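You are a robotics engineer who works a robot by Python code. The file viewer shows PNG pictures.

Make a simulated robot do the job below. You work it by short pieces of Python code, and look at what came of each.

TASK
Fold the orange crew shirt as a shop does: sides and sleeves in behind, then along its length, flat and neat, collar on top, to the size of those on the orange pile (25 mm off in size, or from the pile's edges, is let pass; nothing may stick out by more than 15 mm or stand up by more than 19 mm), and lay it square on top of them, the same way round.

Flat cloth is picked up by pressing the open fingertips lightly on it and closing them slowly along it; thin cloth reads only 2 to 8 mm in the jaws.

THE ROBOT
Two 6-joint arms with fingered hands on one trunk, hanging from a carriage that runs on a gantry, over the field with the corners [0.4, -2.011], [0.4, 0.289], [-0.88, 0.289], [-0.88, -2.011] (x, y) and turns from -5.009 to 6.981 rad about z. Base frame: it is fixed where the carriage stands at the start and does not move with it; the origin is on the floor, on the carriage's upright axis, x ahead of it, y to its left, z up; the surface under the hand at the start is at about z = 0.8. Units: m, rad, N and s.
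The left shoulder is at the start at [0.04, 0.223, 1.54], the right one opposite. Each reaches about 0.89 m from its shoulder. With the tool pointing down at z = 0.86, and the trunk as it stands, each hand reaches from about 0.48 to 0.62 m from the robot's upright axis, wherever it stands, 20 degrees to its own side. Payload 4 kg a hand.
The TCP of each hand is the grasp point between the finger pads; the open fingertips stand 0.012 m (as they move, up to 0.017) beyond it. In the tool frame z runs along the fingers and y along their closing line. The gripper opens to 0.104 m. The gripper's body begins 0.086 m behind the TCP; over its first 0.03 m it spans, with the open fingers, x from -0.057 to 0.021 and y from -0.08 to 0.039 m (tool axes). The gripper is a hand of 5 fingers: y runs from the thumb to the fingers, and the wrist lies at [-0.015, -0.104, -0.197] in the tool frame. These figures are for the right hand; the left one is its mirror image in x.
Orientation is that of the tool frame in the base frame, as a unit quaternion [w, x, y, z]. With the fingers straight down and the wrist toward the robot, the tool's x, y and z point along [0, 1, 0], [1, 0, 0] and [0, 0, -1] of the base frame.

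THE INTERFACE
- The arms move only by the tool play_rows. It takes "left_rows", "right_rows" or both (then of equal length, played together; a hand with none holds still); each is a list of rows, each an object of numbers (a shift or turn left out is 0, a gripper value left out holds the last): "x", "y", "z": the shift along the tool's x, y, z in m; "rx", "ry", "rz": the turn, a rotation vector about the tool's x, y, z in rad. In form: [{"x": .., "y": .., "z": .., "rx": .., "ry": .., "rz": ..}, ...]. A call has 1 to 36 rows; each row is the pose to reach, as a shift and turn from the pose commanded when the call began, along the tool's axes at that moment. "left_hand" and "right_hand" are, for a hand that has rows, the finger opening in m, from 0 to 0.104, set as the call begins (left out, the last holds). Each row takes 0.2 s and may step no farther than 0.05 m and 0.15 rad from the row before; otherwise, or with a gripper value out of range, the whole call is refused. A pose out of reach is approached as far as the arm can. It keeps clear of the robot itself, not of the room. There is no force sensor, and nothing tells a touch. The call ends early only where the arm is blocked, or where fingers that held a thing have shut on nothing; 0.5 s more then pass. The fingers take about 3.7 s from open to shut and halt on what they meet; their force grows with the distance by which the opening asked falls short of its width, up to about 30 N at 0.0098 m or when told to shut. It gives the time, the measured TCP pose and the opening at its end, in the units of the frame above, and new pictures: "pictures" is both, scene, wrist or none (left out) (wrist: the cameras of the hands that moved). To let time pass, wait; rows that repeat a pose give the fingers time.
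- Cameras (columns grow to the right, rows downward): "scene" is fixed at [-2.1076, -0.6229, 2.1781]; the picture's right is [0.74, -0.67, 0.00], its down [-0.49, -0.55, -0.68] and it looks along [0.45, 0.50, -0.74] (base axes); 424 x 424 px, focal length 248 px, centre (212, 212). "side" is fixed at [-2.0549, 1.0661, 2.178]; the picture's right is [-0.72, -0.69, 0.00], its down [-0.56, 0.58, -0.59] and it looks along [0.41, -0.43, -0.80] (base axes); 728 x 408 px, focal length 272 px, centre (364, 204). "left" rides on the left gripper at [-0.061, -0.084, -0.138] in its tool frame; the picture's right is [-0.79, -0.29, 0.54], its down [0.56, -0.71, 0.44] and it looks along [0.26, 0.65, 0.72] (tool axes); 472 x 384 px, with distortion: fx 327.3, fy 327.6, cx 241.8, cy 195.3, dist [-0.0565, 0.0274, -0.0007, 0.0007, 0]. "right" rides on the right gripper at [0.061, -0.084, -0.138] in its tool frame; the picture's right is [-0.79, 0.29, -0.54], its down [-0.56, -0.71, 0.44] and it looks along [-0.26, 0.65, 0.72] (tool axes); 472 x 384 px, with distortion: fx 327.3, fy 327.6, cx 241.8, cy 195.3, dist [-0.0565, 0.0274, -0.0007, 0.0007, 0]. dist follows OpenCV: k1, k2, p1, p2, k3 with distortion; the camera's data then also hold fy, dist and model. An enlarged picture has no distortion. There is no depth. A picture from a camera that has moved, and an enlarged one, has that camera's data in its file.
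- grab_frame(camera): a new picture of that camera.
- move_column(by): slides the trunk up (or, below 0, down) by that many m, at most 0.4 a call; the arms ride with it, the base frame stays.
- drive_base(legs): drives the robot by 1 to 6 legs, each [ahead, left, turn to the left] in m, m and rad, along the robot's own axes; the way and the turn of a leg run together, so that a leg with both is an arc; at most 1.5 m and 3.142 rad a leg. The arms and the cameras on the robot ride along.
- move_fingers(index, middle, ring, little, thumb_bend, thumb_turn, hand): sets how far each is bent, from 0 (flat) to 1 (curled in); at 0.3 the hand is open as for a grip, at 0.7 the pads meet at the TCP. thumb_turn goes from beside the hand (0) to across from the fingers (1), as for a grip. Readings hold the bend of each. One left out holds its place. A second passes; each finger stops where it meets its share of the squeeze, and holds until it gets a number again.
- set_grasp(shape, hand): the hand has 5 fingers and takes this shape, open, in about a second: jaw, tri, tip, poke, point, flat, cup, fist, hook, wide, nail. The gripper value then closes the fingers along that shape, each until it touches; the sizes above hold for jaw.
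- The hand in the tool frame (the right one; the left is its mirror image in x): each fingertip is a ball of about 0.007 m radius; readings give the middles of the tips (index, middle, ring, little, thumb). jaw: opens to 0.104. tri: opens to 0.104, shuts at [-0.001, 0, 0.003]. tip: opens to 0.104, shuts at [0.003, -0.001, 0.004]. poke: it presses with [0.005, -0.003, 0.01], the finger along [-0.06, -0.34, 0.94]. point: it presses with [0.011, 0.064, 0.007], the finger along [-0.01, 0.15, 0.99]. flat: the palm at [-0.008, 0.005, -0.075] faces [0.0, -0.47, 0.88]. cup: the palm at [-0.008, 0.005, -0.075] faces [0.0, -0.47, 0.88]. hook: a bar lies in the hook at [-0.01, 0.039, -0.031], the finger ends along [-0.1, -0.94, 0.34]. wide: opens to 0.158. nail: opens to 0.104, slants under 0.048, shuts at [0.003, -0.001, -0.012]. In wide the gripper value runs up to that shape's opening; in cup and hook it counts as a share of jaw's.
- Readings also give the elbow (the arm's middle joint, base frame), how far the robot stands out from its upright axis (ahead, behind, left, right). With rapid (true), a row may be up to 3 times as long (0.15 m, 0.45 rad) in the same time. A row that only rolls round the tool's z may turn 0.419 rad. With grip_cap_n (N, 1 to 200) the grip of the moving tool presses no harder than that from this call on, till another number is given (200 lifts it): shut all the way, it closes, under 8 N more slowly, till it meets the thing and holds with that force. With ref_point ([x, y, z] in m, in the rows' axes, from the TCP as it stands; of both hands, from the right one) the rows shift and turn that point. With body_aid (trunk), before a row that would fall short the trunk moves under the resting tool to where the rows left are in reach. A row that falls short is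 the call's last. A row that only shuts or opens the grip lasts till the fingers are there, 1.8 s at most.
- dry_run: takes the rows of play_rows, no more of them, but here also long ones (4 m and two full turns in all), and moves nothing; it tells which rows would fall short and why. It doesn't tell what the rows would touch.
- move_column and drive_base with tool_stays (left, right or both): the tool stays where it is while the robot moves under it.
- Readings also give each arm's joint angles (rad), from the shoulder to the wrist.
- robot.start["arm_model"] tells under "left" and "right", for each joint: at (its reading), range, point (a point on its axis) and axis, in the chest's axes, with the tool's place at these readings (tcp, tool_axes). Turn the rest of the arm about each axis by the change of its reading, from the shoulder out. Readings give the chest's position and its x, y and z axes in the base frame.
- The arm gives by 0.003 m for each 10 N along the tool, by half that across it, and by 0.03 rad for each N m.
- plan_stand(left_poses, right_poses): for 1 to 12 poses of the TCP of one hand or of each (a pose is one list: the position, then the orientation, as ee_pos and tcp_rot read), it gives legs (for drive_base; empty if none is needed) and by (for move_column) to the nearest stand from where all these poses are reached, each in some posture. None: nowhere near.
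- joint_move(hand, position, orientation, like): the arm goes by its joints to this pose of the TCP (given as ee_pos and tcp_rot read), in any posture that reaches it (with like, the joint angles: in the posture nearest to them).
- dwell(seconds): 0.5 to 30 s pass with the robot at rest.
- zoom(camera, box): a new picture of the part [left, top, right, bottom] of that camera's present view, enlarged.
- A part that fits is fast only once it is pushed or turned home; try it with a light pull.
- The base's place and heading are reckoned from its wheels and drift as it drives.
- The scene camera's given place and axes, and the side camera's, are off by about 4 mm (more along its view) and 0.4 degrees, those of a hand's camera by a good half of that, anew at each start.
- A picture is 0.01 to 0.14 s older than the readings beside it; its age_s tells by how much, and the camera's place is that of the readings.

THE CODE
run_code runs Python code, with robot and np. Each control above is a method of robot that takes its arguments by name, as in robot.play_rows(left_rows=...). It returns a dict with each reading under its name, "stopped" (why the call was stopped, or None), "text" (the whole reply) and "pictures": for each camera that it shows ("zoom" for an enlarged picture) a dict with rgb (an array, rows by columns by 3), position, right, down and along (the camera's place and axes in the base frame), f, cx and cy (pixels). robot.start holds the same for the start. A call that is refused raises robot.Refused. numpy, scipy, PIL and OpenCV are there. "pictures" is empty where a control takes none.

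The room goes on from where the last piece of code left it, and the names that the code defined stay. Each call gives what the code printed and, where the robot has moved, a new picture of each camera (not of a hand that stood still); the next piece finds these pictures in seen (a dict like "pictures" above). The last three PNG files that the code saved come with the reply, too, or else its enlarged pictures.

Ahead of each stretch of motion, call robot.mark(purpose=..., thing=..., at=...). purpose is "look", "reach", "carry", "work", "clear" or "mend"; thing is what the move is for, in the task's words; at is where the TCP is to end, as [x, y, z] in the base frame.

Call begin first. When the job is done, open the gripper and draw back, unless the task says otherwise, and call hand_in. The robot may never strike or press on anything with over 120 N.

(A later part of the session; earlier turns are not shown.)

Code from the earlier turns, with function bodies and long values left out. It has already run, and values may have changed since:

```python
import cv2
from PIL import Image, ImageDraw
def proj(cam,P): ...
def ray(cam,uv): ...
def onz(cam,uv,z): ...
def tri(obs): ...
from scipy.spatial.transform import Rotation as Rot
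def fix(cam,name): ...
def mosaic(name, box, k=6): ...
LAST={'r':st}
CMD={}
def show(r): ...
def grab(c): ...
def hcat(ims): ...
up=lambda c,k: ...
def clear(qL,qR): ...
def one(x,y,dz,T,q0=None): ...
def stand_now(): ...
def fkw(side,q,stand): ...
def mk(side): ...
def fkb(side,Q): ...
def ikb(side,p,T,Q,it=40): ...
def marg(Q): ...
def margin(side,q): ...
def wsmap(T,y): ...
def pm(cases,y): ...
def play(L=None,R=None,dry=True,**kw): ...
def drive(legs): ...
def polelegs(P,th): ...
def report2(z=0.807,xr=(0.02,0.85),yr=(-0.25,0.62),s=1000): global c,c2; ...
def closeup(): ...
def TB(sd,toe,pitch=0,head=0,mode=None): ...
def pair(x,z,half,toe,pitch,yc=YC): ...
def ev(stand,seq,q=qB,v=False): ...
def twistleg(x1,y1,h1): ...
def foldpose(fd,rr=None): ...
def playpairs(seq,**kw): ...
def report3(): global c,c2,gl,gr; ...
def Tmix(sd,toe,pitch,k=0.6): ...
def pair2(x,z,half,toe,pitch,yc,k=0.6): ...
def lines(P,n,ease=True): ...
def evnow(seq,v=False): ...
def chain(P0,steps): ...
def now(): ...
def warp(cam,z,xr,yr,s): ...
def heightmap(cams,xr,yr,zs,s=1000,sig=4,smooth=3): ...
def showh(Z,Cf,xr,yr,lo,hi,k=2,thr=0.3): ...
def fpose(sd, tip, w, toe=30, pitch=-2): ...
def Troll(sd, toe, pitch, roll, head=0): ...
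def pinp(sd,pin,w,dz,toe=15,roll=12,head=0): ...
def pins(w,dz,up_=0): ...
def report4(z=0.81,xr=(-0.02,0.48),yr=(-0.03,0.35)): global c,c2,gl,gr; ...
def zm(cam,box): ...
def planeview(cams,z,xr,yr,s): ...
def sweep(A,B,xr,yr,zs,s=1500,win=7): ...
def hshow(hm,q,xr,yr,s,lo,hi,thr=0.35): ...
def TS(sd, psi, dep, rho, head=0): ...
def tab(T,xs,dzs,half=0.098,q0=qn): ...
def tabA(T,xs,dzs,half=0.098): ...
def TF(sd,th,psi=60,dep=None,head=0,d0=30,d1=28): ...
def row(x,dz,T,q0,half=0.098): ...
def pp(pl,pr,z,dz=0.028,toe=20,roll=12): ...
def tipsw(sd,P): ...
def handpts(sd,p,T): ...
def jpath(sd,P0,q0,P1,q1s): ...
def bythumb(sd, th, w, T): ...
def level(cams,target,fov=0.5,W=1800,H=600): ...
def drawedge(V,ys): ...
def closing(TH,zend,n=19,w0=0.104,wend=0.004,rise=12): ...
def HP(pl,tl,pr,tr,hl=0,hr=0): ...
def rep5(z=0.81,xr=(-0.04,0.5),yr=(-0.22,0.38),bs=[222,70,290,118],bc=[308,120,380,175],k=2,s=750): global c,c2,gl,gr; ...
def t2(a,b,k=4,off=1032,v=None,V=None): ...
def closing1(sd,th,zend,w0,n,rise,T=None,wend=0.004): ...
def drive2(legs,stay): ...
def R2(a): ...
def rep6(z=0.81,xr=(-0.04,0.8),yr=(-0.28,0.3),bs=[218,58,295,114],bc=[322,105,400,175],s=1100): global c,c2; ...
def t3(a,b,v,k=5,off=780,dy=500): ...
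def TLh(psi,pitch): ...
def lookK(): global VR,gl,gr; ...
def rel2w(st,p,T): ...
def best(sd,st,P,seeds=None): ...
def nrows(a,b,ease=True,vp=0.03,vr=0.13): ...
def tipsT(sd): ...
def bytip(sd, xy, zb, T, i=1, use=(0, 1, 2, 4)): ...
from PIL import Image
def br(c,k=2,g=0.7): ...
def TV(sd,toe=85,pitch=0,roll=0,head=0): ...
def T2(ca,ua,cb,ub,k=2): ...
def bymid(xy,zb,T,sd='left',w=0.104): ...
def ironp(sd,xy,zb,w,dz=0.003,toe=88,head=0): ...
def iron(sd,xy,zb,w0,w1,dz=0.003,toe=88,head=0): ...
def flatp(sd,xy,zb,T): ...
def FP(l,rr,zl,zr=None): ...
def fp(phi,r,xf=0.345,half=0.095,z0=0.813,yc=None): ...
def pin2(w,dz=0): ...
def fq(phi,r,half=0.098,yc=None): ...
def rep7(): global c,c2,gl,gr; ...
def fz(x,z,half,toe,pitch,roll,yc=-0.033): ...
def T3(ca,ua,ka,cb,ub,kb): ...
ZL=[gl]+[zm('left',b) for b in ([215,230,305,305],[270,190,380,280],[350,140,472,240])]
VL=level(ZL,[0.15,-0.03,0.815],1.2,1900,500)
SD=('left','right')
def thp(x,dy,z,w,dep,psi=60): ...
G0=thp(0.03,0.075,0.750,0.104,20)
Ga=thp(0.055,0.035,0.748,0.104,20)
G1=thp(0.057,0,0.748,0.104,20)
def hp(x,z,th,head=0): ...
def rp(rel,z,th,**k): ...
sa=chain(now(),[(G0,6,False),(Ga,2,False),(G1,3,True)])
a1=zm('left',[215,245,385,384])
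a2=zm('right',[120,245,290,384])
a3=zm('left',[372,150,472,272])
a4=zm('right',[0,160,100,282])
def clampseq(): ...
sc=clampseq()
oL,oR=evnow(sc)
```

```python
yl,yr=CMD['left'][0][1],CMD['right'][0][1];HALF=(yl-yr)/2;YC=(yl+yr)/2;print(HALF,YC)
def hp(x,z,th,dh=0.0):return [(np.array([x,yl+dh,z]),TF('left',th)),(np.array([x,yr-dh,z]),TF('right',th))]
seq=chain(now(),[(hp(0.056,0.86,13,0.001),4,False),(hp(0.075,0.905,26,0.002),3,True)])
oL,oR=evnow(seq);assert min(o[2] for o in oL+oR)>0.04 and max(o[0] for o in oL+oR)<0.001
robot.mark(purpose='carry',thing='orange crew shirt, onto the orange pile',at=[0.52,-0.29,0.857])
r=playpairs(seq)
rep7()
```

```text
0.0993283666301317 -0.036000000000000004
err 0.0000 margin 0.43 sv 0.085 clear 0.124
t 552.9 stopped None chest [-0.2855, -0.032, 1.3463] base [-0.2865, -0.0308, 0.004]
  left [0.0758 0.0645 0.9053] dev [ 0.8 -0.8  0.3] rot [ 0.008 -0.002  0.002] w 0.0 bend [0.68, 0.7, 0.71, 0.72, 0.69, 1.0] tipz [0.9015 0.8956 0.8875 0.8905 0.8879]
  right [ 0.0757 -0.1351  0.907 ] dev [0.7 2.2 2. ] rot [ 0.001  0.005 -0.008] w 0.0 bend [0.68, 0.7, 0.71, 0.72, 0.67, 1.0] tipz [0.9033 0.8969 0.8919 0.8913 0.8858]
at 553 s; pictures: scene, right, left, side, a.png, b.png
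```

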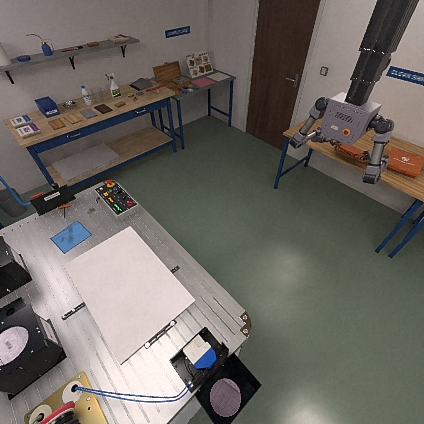

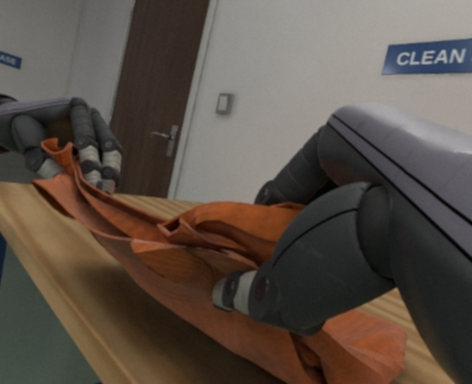

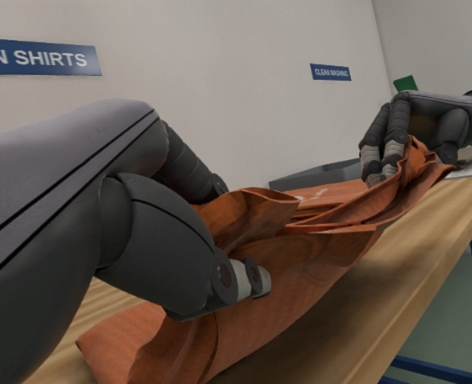

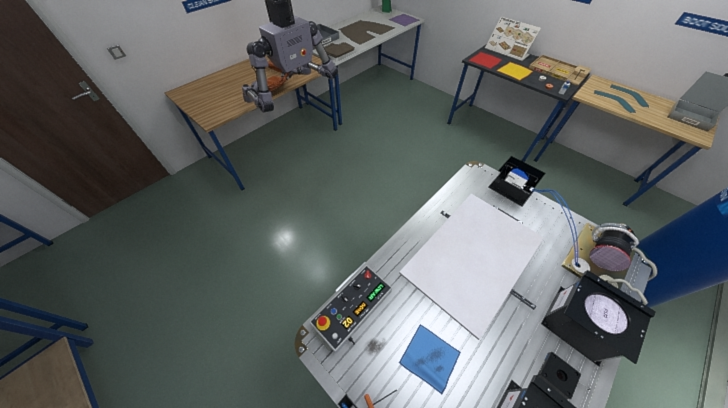

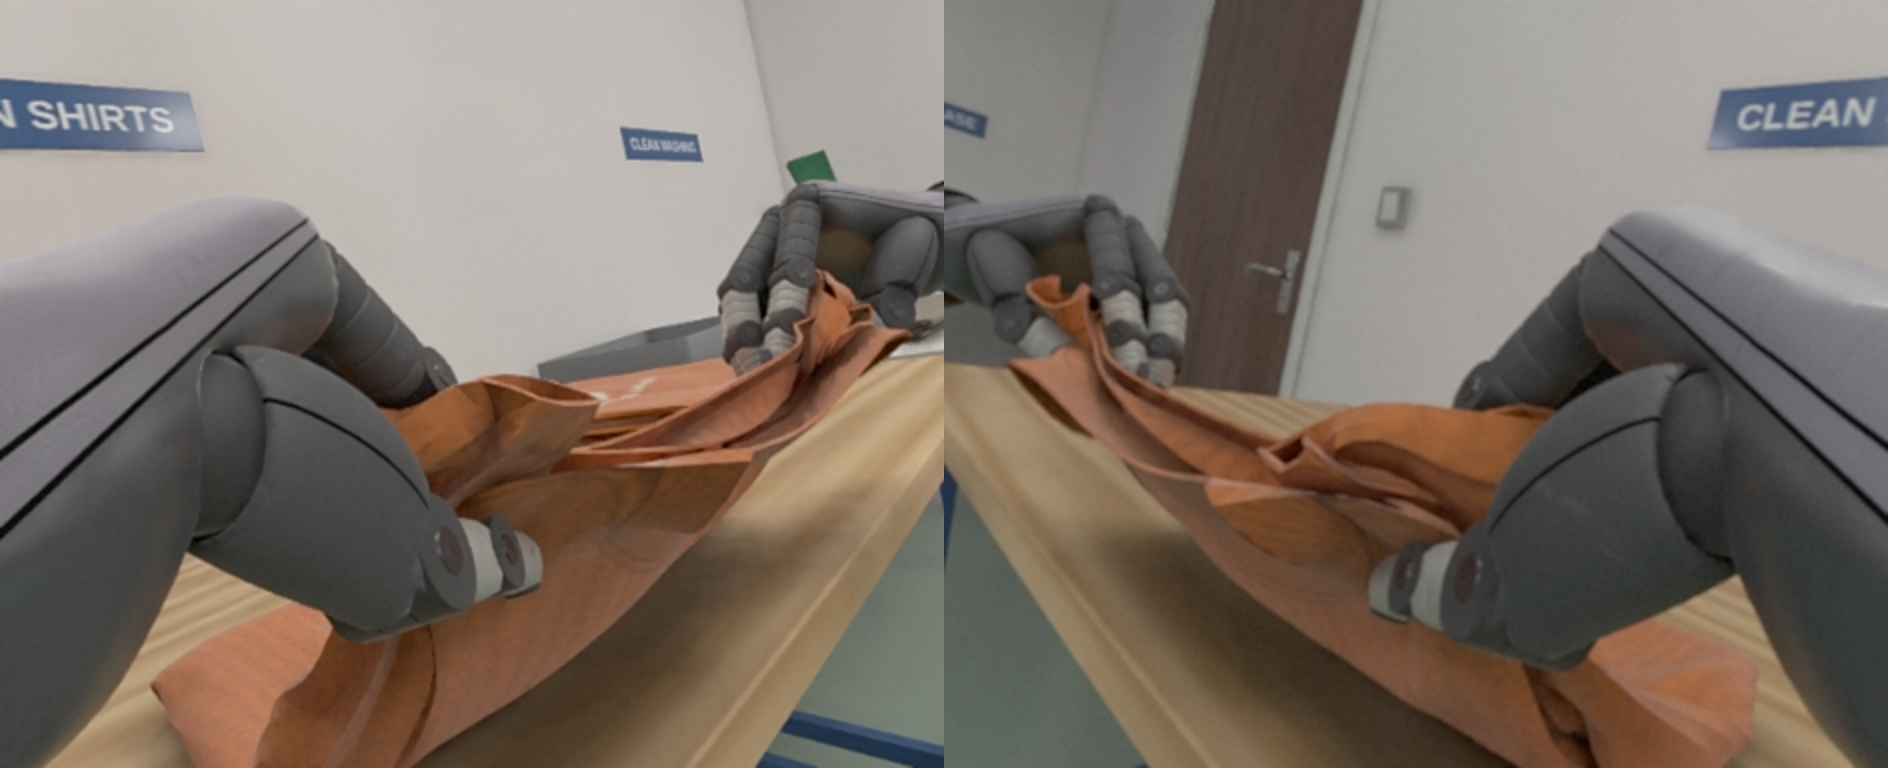

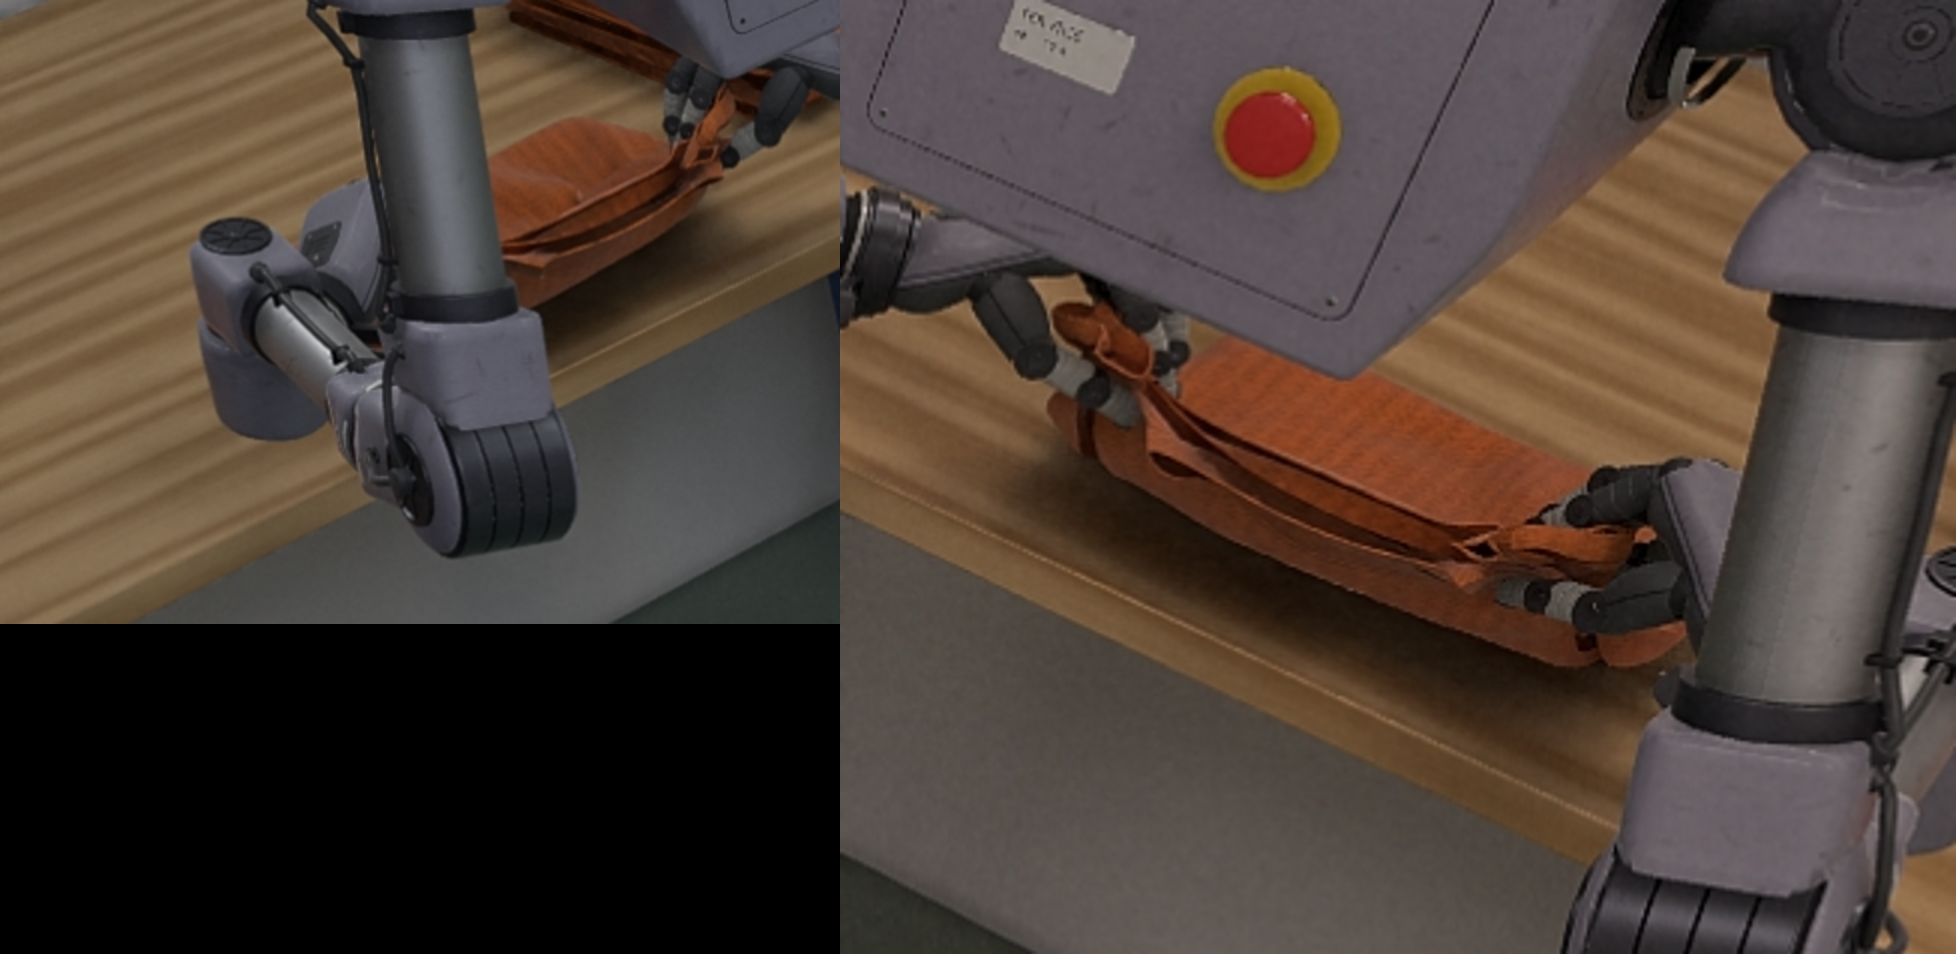

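```python
seq=chain(now(),[(hp(0.10,0.955,39,0.003),2,False),(hp(0.165,1.05,62,0.004),4,False),(hp(0.22,1.125,82,0.004),4,False),(hp(0.228,1.16,90,0.004),3,True)])
oL,oR=evnow(seq);assert min(o[2] for o in oL+oR)>0.04 and max(o[0] for o in oL+oR)<0.001
r=playpairs(seq)
gl=grab('left');gr=grab('right');c=fix(mosaic('side',[226,36,306,108]),'side');c2=fix(mosaic('scene',[322,105,394,178]),'scene')
hcat([br(gl),br(gr)]).save('a.png');hcat([up(c,2),up(c2,2)]).save('b.png')
```

```text
err 0.0000 margin 0.25 sv 0.083 clear 0.130
t 556.5 stopped None chest [-0.2857, -0.0318, 1.3463] base [-0.2865, -0.0308, 0.004]
  left [0.2282 0.0656 1.1605] dev [ 0.2 -1.7  0.5] rot [ 0.007 -0.002 -0.001] w 0.0 bend [0.68, 0.7, 0.71, 0.72, 0.69, 1.0] tipz [1.1561 1.1425 1.1297 1.1228 1.1499]
  right [ 0.2286 -0.1381  1.1608] dev [0.6 1.2 0.8] rot [-0.     0.002 -0.007] w 0.0 bend [0.68, 0.7, 0.71, 0.72, 0.67, 1.0] tipz [1.1565 1.1422 1.1315 1.1226 1.1488]
at 558 s; pictures: scene, right, left, side, a.png, b.png
```

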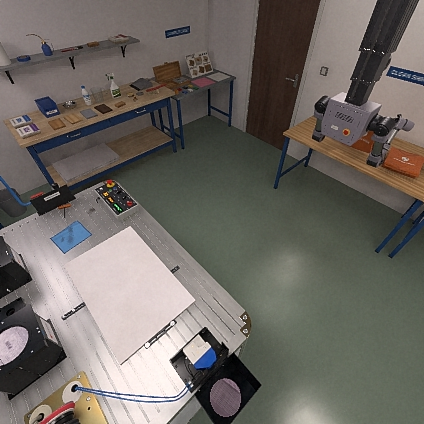

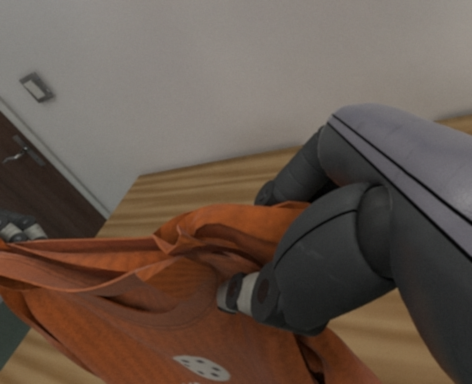

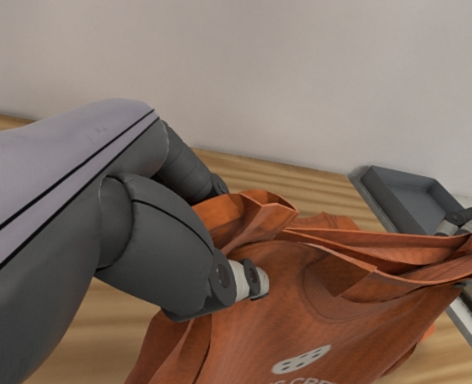

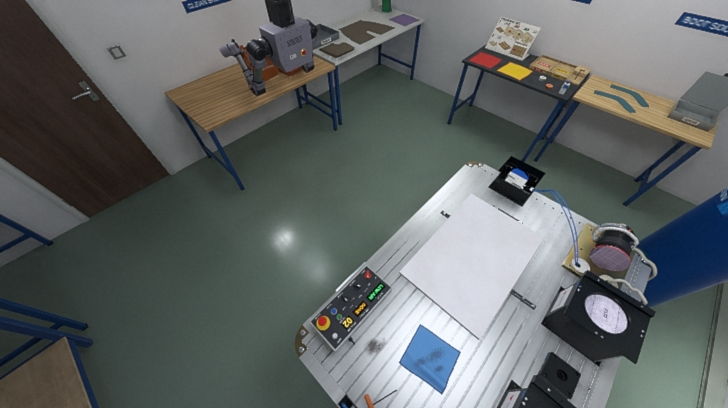

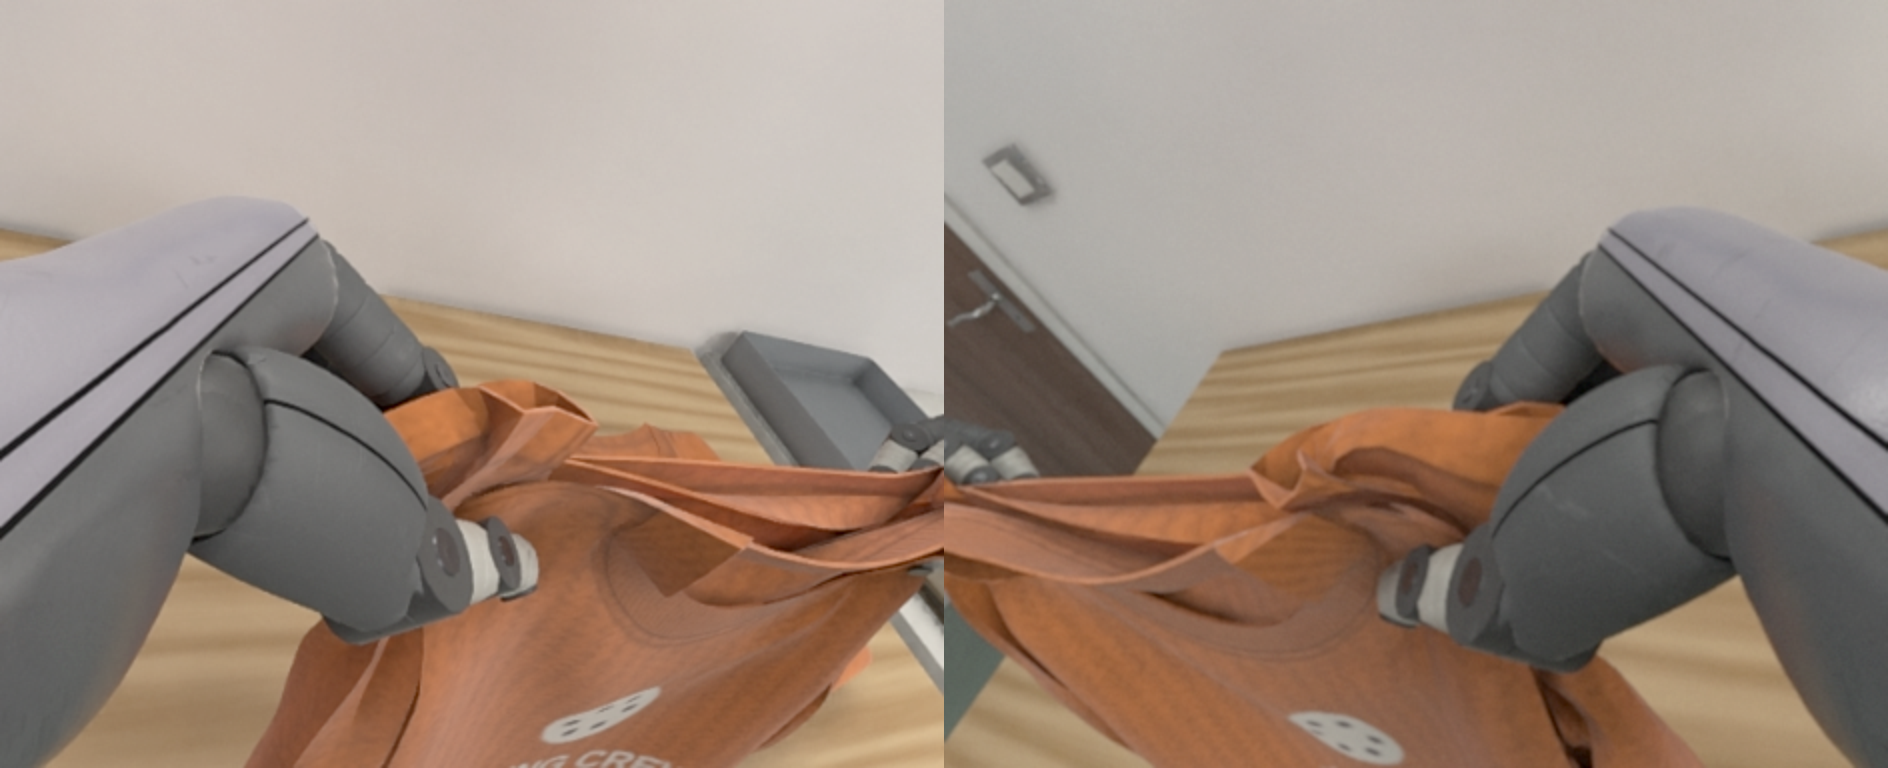

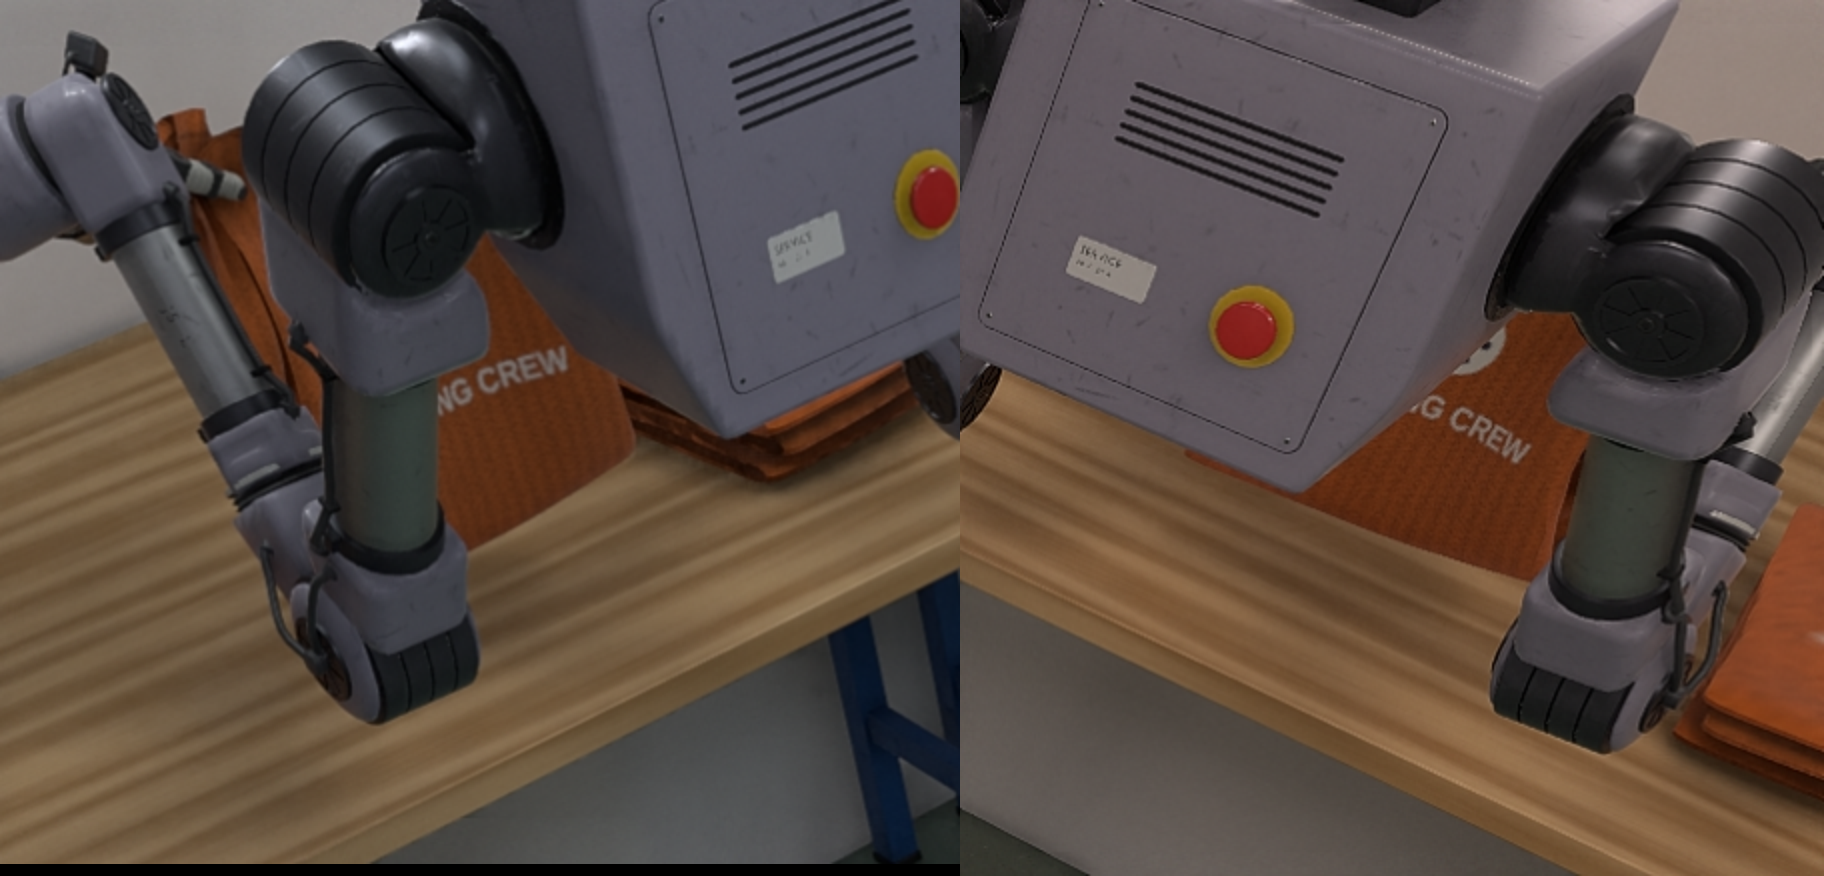

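```python
def onx(cam,uv,x):
    d=ray(cam,uv);t=(x-cam['position'][0])/d[0];return cam['position']+t*d
for x in (0.21,0.225):
    print(x,'side BR',onx(c,np.array([634,455])/2,x).round(3),'mid',onx(c,np.array([470,550])/2,x).round(3),'scene BL',onx(c2,np.array([1187-960,457])/2,x).round(3),'BR',onx(c2,np.array([1535-960,582])/2,x).round(3))
print('W',T3(c,(560,358),2,c2,(1520-960,452),2))
def frontview(cam,x,yr,zr,s=1600,head=0):
    H=int((zr[1]-zr[0])*s);W=int((yr[1]-yr[0])*s)
    Z=zr[1]-(np.arange(H)+.5)/s;Y=yr[1]-(np.arange(W)+.5)/s
    ZZ,YY=np.meshgrid(Z,Y,indexing='ij');P=np.stack([np.full((H,W),x),YY,ZZ],-1)@Rot.from_euler('z',head,degrees=True).as_matrix().T
    uv,dep=proj(cam,P);uv[dep<0.02]=-100
    im=Image.fromarray(cv2.remap(cam['rgb'],(uv[...,0]-.5).astype('f4'),(uv[...,1]-.5).astype('f4'),cv2.INTER_CUBIC));D=ImageDraw.Draw(im,'RGBA')
    for z in np.arange(np.ceil(zr[0]/.05)*.05,zr[1],.05):v=(zr[1]-z)*s;D.line([0,v,W,v],fill=(0,255,255,70));D.text((2,v),'%.2f'%z,fill=(255,255,0))
    for y in np.arange(np.ceil(yr[0]/.05)*.05,yr[1],.05):u=(yr[1]-y)*s;D.line([u,0,u,H],fill=(0,255,255,70));D.text((u+2,2),'%.2f'%y,fill=(255,255,0))
    return im
hcat([frontview(g,0.215,(-0.28,0.22),(0.8,1.25)) for g in(c,c2)]).save('t.png')
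```

```text
0.21 side BR [ 0.21  -0.174  0.886] mid [ 0.21  -0.021  0.872] scene BL [0.21  0.102 0.867] BR [ 0.21  -0.17   0.886]
0.225 side BR [ 0.225 -0.183  0.877] mid [ 0.225 -0.028  0.863] scene BL [0.225 0.107 0.859] BR [ 0.225 -0.167  0.878]
W (array([ 0.187 , -0.1229,  0.9855]), array([0.0007, 0.0007]))
at 558 s; pictures: t.png
```

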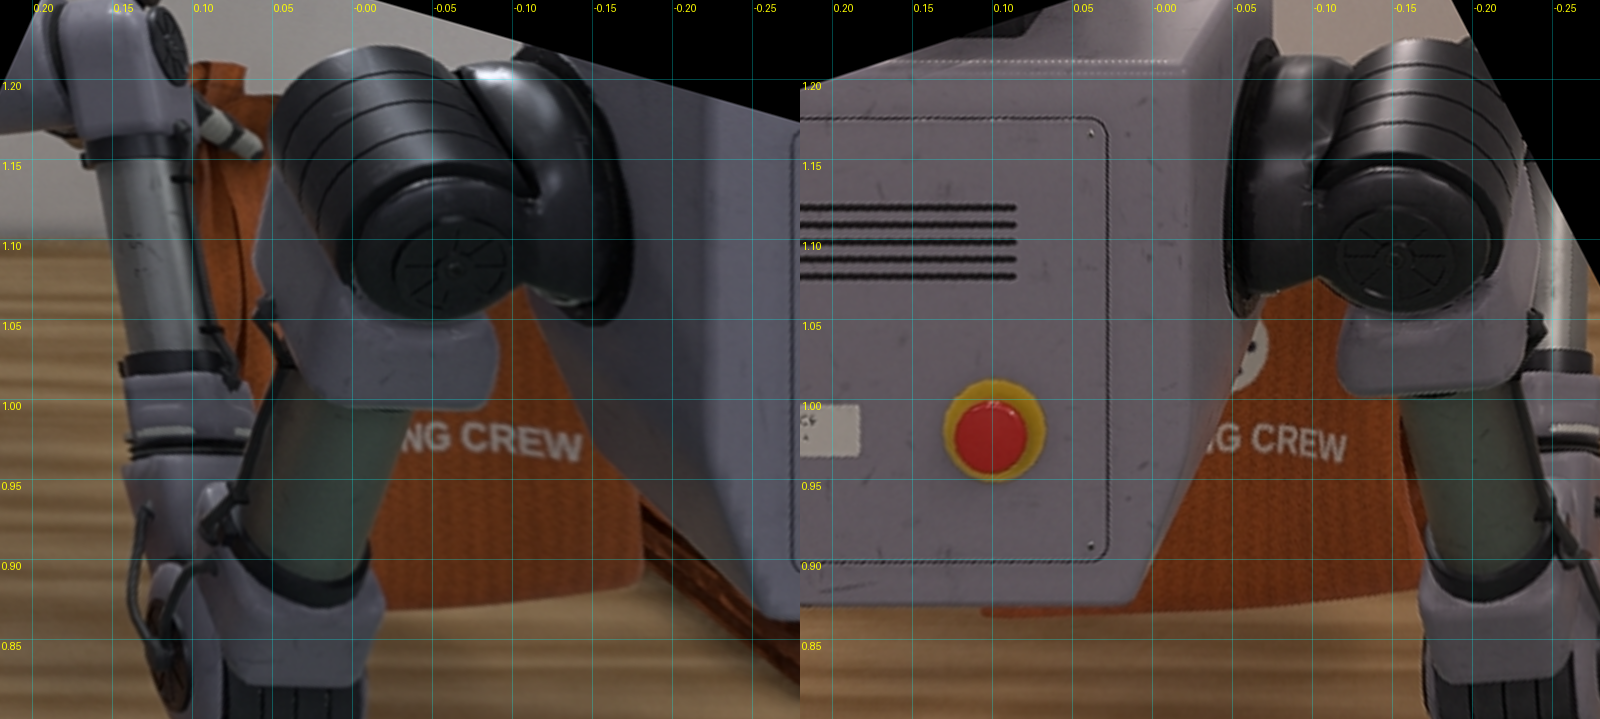

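```python
HD=np.radians(9.5);RU=Rot.from_euler('z',HD).as_matrix()
def uv2w(u,v,z=0):return RU@np.array([u,v,z])
def w2uv(p):return RU.T@np.array(p)
z0=stand_now()[3]
r=robot.move_column(by=0.035);LAST['r']=r;dz=stand_now()[3]-z0
for sd in SD:CMD[sd]=(CMD[sd][0]+[0,0,dz],CMD[sd][1])
show(r)
tg=uv2w(-0.329,-0.4715)
r=drive([twistleg(tg[0],tg[1],HD)])
print(np.degrees(stand_now()[2]),w2uv(CMD['left'][0]),w2uv(CMD['right'][0]))
gl=grab('left');gr=grab('right');c=fix(mosaic('side',[246,22,336,100]),'side');c2=fix(mosaic('scene',[344,115,424,195]),'scene')
hcat([br(gl),br(gr)]).save('a.png');hcat([up(c,2),up(c2,2)]).save('b.png')
```

```text
t 559.6 stopped None chest [-0.2857, -0.0318, 1.3813] base [-0.2865, -0.0308, 0.004]
  left [0.2274 0.0656 1.1949] dev [-0.6 -1.7 -0.1] rot [ 0.007 -0.002 -0.001] w 0.0 bend [0.68, 0.7, 0.71, 0.72, 0.69, 1.0] tipz [1.1905 1.1769 1.1641 1.1572 1.1843]
  right [ 0.2291 -0.138   1.1946] dev [ 1.1  1.3 -0.4] rot [-0.     0.002 -0.007] w 0.0 bend [0.68, 0.7, 0.71, 0.72, 0.67, 1.0] tipz [1.1903 1.176  1.1653 1.1564 1.1826]
t 562.9 stopped None chest [-0.2468, -0.5231, 1.3813] base [-0.2466, -0.5253, 0.164]
  left [ 0.2437 -0.3429  1.1949] dev [-0.2 -1.4 -0.1] rot [ 0.008 -0.    -0.001] w 0.0 bend [0.68, 0.69, 0.71, 0.72, 0.69, 1.0] tipz [1.1905 1.1769 1.1641 1.1572 1.1843]
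  right [ 0.2785 -0.5439  1.1949] dev [ 0.9  1.5 -0.1] rot [-0.     0.003 -0.007] w 0.0 bend [0.69, 0.7, 0.71, 0.72, 0.67, 1.0] tipz [1.1906 1.1763 1.1656 1.1567 1.1829]
9.438774708318556 [ 0.1841 -0.3771  1.195 ] [ 0.1837 -0.5837  1.195 ]
at 565 s; pictures: scene, right, left, side, a.png
```

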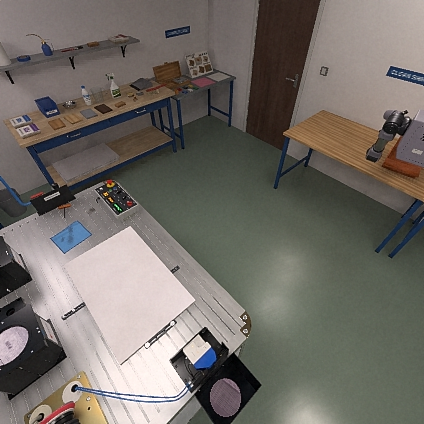

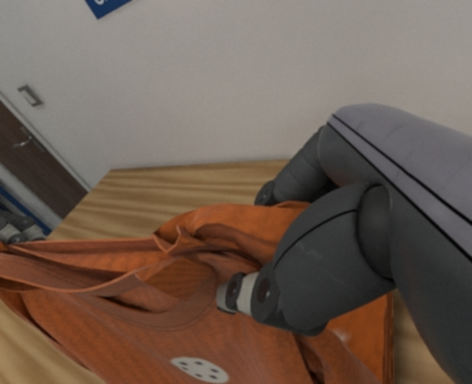

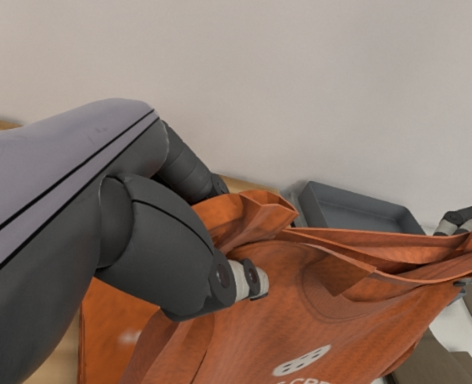

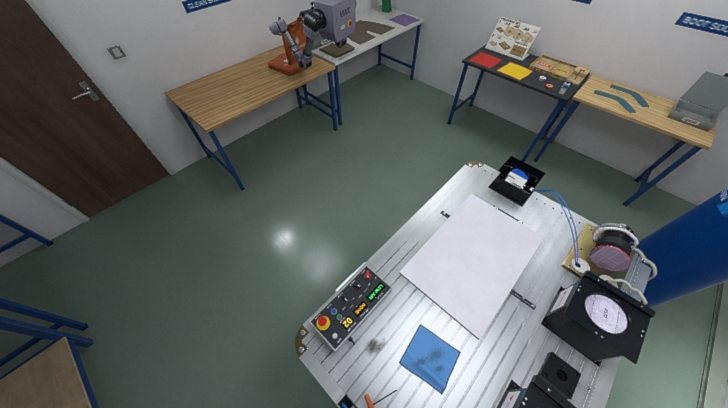

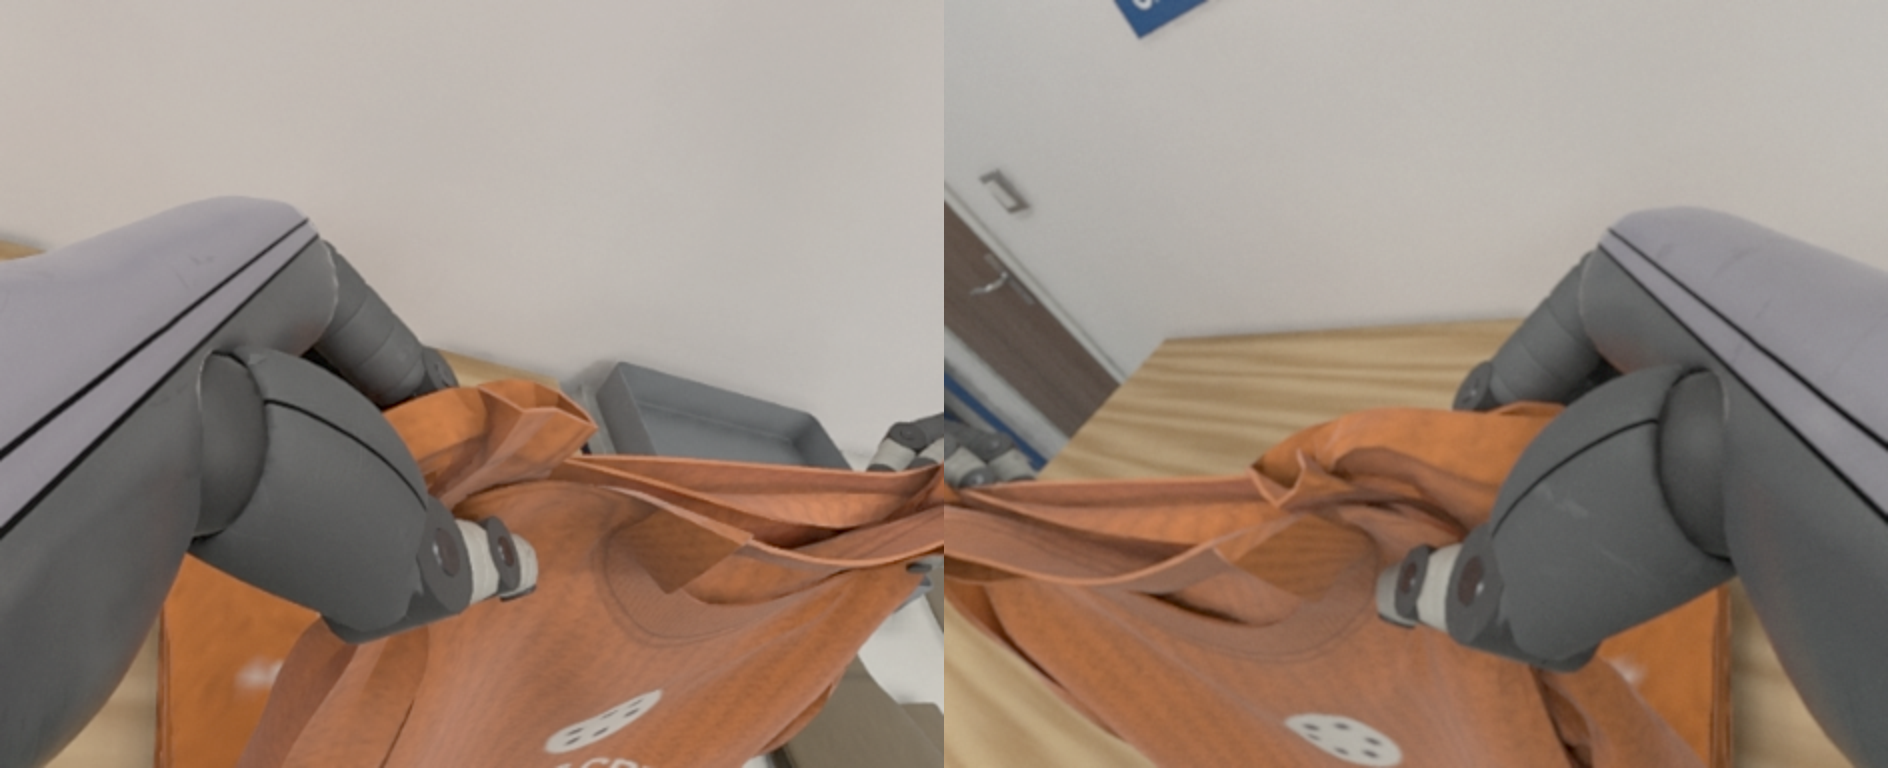

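```python
print(c['rgb'].shape,c2['rgb'].shape)
a1=zm('left',[50,270,190,384]);a2=zm('right',[290,270,430,384])
hcat([br(a1),br(a2)]).save('a.png')
c=fix(mosaic('side',[262,16,322,80]),'side');c2=fix(mosaic('scene',[372,135,424,187]),'scene')
hcat([up(c,2),up(c2,3)]).save('b.png')
for nm,g,pts in(('L',gl,((165,610),(168,760),(160,760))),('R',gr,((1718-944,600),(1712-944,760),(1730-944,760)))):
    for p in pts:print(nm,p,w2uv(onz(g,np.array(p)/2,0.84)).round(4),w2uv(onz(g,np.array(p)/2,0.815)).round(4))
print(w2uv(gl['position']),w2uv(gr['position']))
```

```text
(468, 540, 3) (480, 480, 3)
L (165, 610) [ 0.3562 -0.3346  0.84  ] [ 0.3697 -0.3369  0.815 ]
L (168, 760) [ 0.2533 -0.3375  0.84  ] [ 0.2614 -0.34    0.815 ]
L (160, 760) [ 0.2541 -0.3329  0.84  ] [ 0.2622 -0.3351  0.815 ]
R (774, 600) [ 0.3633 -0.6108  0.84  ] [ 0.377  -0.6076  0.815 ]
R (768, 760) [ 0.2508 -0.6071  0.84  ] [ 0.2586 -0.6037  0.815 ]
R (786, 760) [ 0.2523 -0.6177  0.84  ] [ 0.2603 -0.6149  0.815 ]
[ 0.0998 -0.2905  1.3165] [ 0.1009 -0.6722  1.3174]
at 565 s; pictures: a.png, b.png
```

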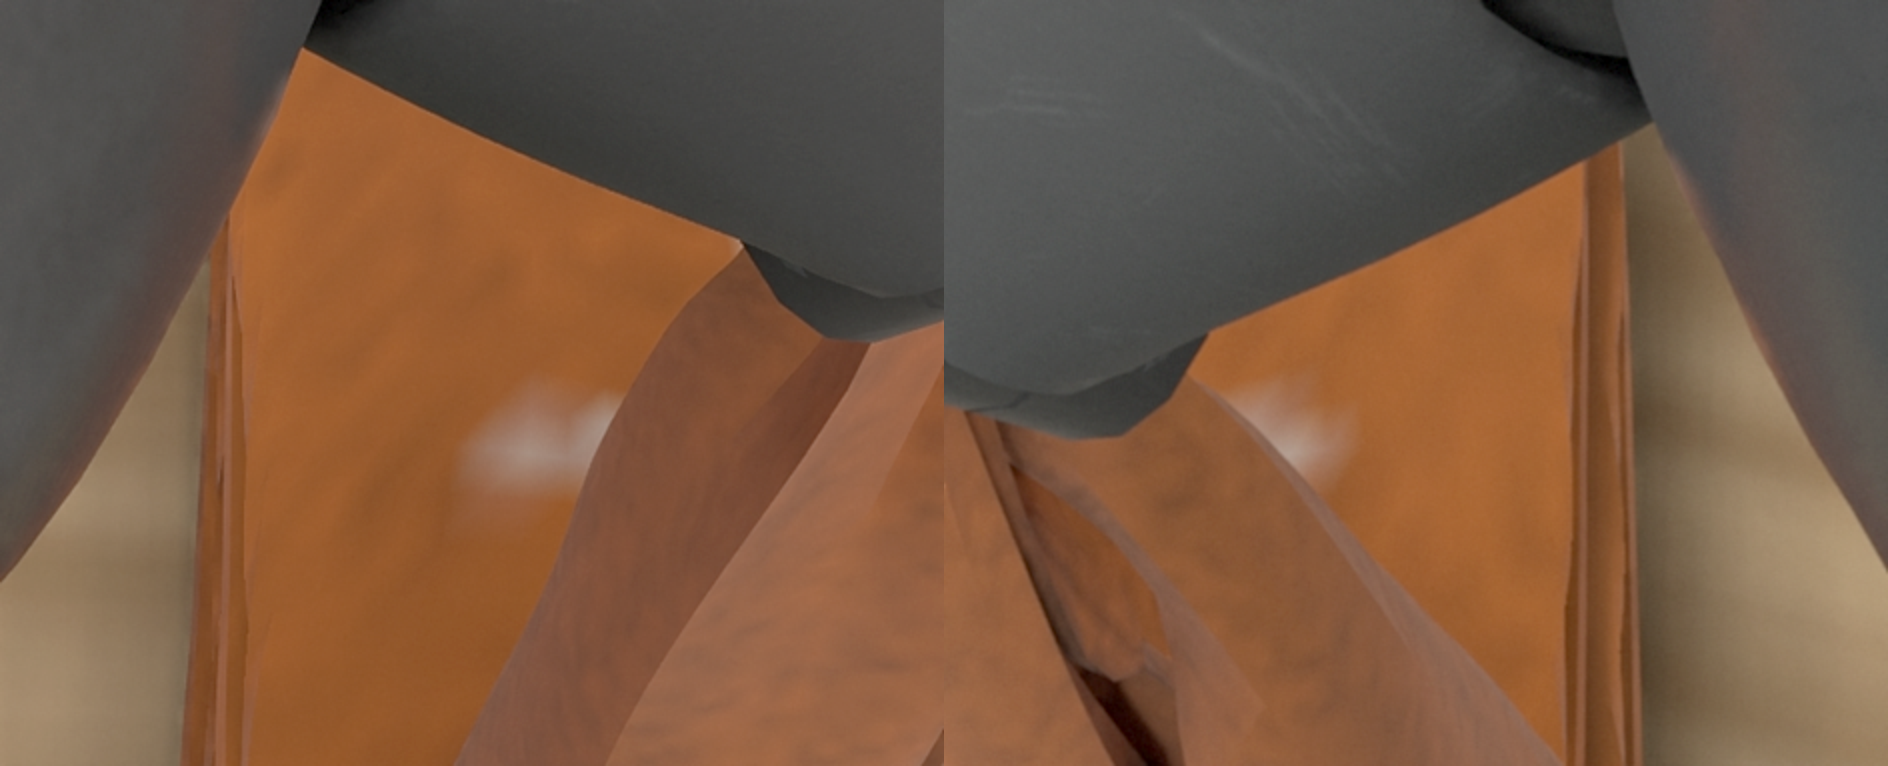

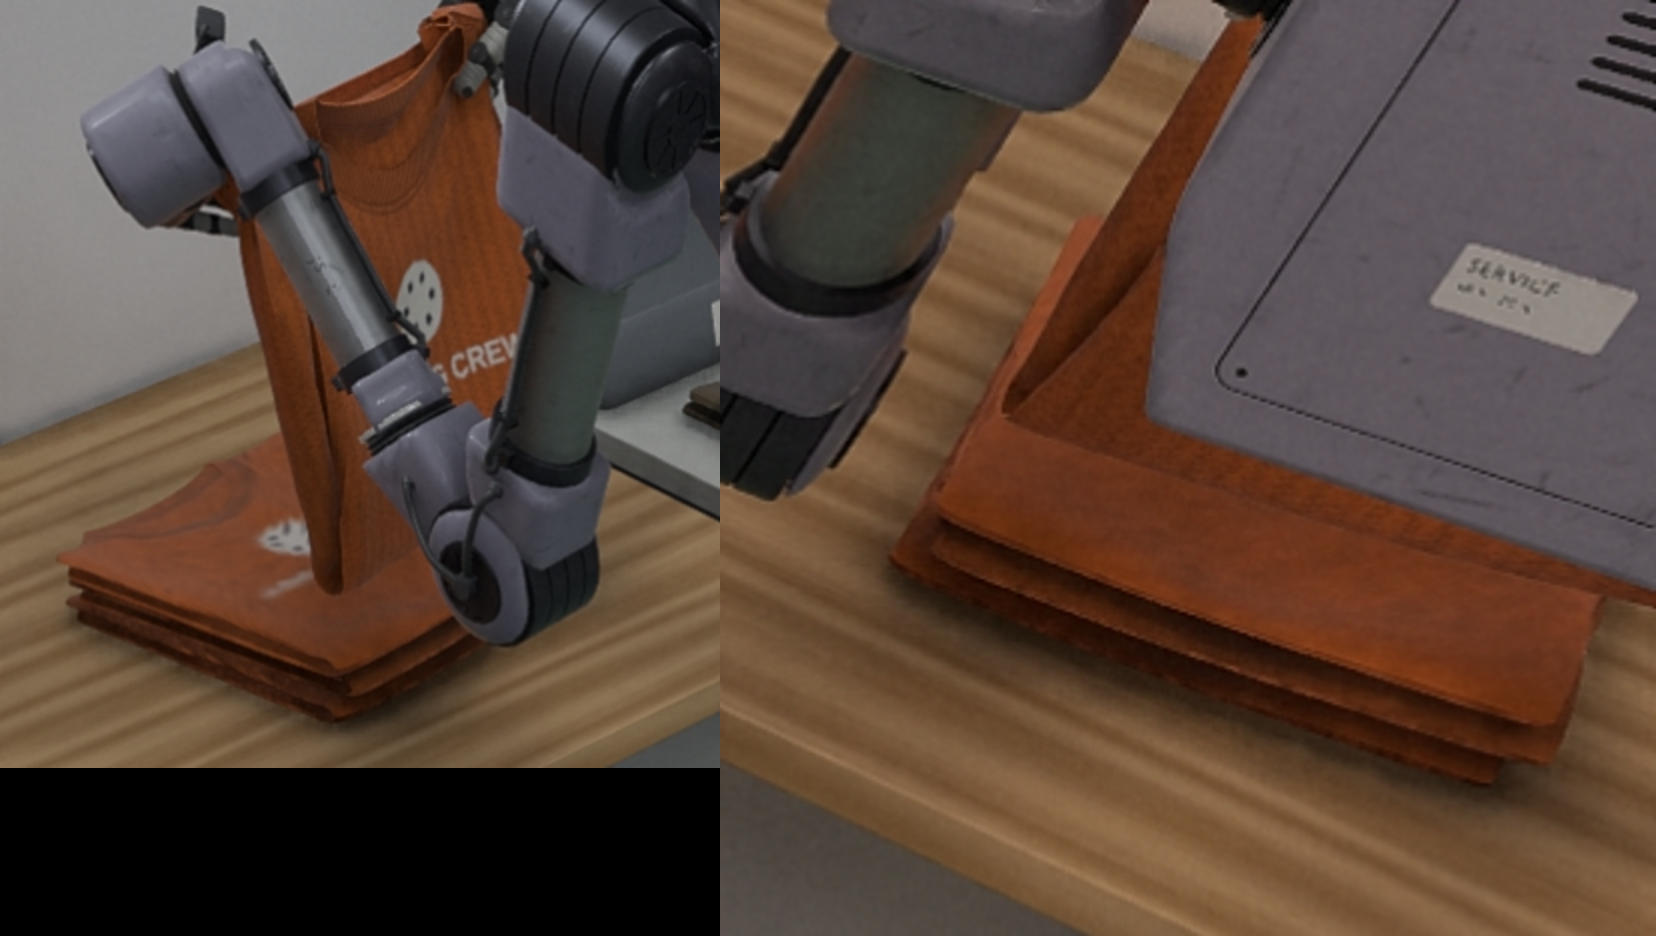

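```python
def TU(ua,ub,ka=2,kb=3,off=720):
    p,e=tri([(c,np.array(ua)/ka),(c2,(np.array(ub)-[off,0])/kb)]);return w2uv(p).round(4),np.round(e,4)
print('packet BL',TU((332,592),(1007,413)))
print('pile BL top',TU((340,668),(940,500)))
print('pile BL bottom',TU((335,720),(892,562)))
print('pile L shoulder',TU((57,560),(1083,218)))
for z in (0.84,0.85):
    print(z,'near edge',[w2uv(onz(c2,(np.array(u)-[720,0])/3,z)).round(3) for u in((940,510),(1250,622),(1555,722))])
    print('collar',[w2uv(onz(c,np.array(u)/2,z)).round(3) for u in((207,464),(57,560),(85,535))])
print('print',[w2uv(onz(a1,np.array(u)/2,0.84)).round(3) for u in((520,455),(250,600),(235,210))],[w2uv(onz(a2,np.array(u)/2,0.84)).round(3) for u in((1300-944,455),(1565-944,600),(1585-944,180))])
for sd in SD:
    p=CMD[sd][0]+CMD[sd][1]@tipsT(sd)[4];print(sd,proj(c,p)[0]*2)
```

```text
packet BL (array([ 0.1647, -0.3444,  0.91  ]), array([0.0013, 0.0013]))
pile BL top (array([ 0.17  , -0.3397,  0.8521]), array([0.0003, 0.0003]))
pile BL bottom (array([ 0.1858, -0.3367,  0.8052]), array([0.0009, 0.0009]))
pile L shoulder (array([ 0.4827, -0.3364,  0.8528]), array([0.0008, 0.0008]))
0.84 near edge [array([ 0.183, -0.342,  0.84 ]), array([ 0.18 , -0.482,  0.84 ]), array([ 0.185, -0.61 ,  0.84 ])]
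collar [array([ 0.523, -0.546,  0.84 ]), array([ 0.507, -0.354,  0.84 ]), array([ 0.519, -0.398,  0.84 ])]
0.85 near edge [array([ 0.166, -0.342,  0.85 ]), array([ 0.162, -0.48 ,  0.85 ]), array([ 0.167, -0.608,  0.85 ])]
collar [array([ 0.506, -0.532,  0.85 ]), array([ 0.489, -0.341,  0.85 ]), array([ 0.501, -0.384,  0.85 ])]
print [array([ 0.3  , -0.393,  0.84 ]), array([ 0.278, -0.34 ,  0.84 ]), array([ 0.362, -0.335,  0.84 ])] [array([ 0.299, -0.552,  0.84 ]), array([ 0.276, -0.606,  0.84 ]), array([ 0.369, -0.611,  0.84 ])]
left [272.5645 176.5931]
right [466.2841  84.8185]
at 565 s; pictures: none, as the robot has not moved
```

```python
def atdist(V,uv,xy):
    d=ray(V,np.array(uv,float));t=np.linalg.norm(np.array(xy)-V['position'][:2])/np.linalg.norm(d[:2]);return (V['position']+t*d).round(4)
print(atdist(VL,(840,131),(0.5305,-0.252)),atdist(VL,(1620,137),(0.269,-0.572)),atdist(VL,(1350,111),(0.229,-0.307)),atdist(VL,(1100,117),(0.33,-0.29)),atdist(VL,(1500,123),(0.25,-0.45)))
p,e=tri([(a1,np.array((520,455))/2),(c,np.array((272,592))/2)]);print(w2uv(p),e)
V=level(ZL,[0.3,-0.35,0.845],0.55,1900,400);Image.fromarray(V['rgb']).save('a.png')
```

```text
[ 0.5304 -0.2521  0.8591] [ 0.265  -0.5742  0.8556] [ 0.2326 -0.3042  0.8615] [ 0.3478 -0.2718  0.8617] [ 0.255  -0.4468  0.8601]
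[ 0.2915 -0.3898  0.858 ] [np.float64(0.0010927981196315677), np.float64(0.0010927981196316276)]
at 565 s; pictures: a.png
```

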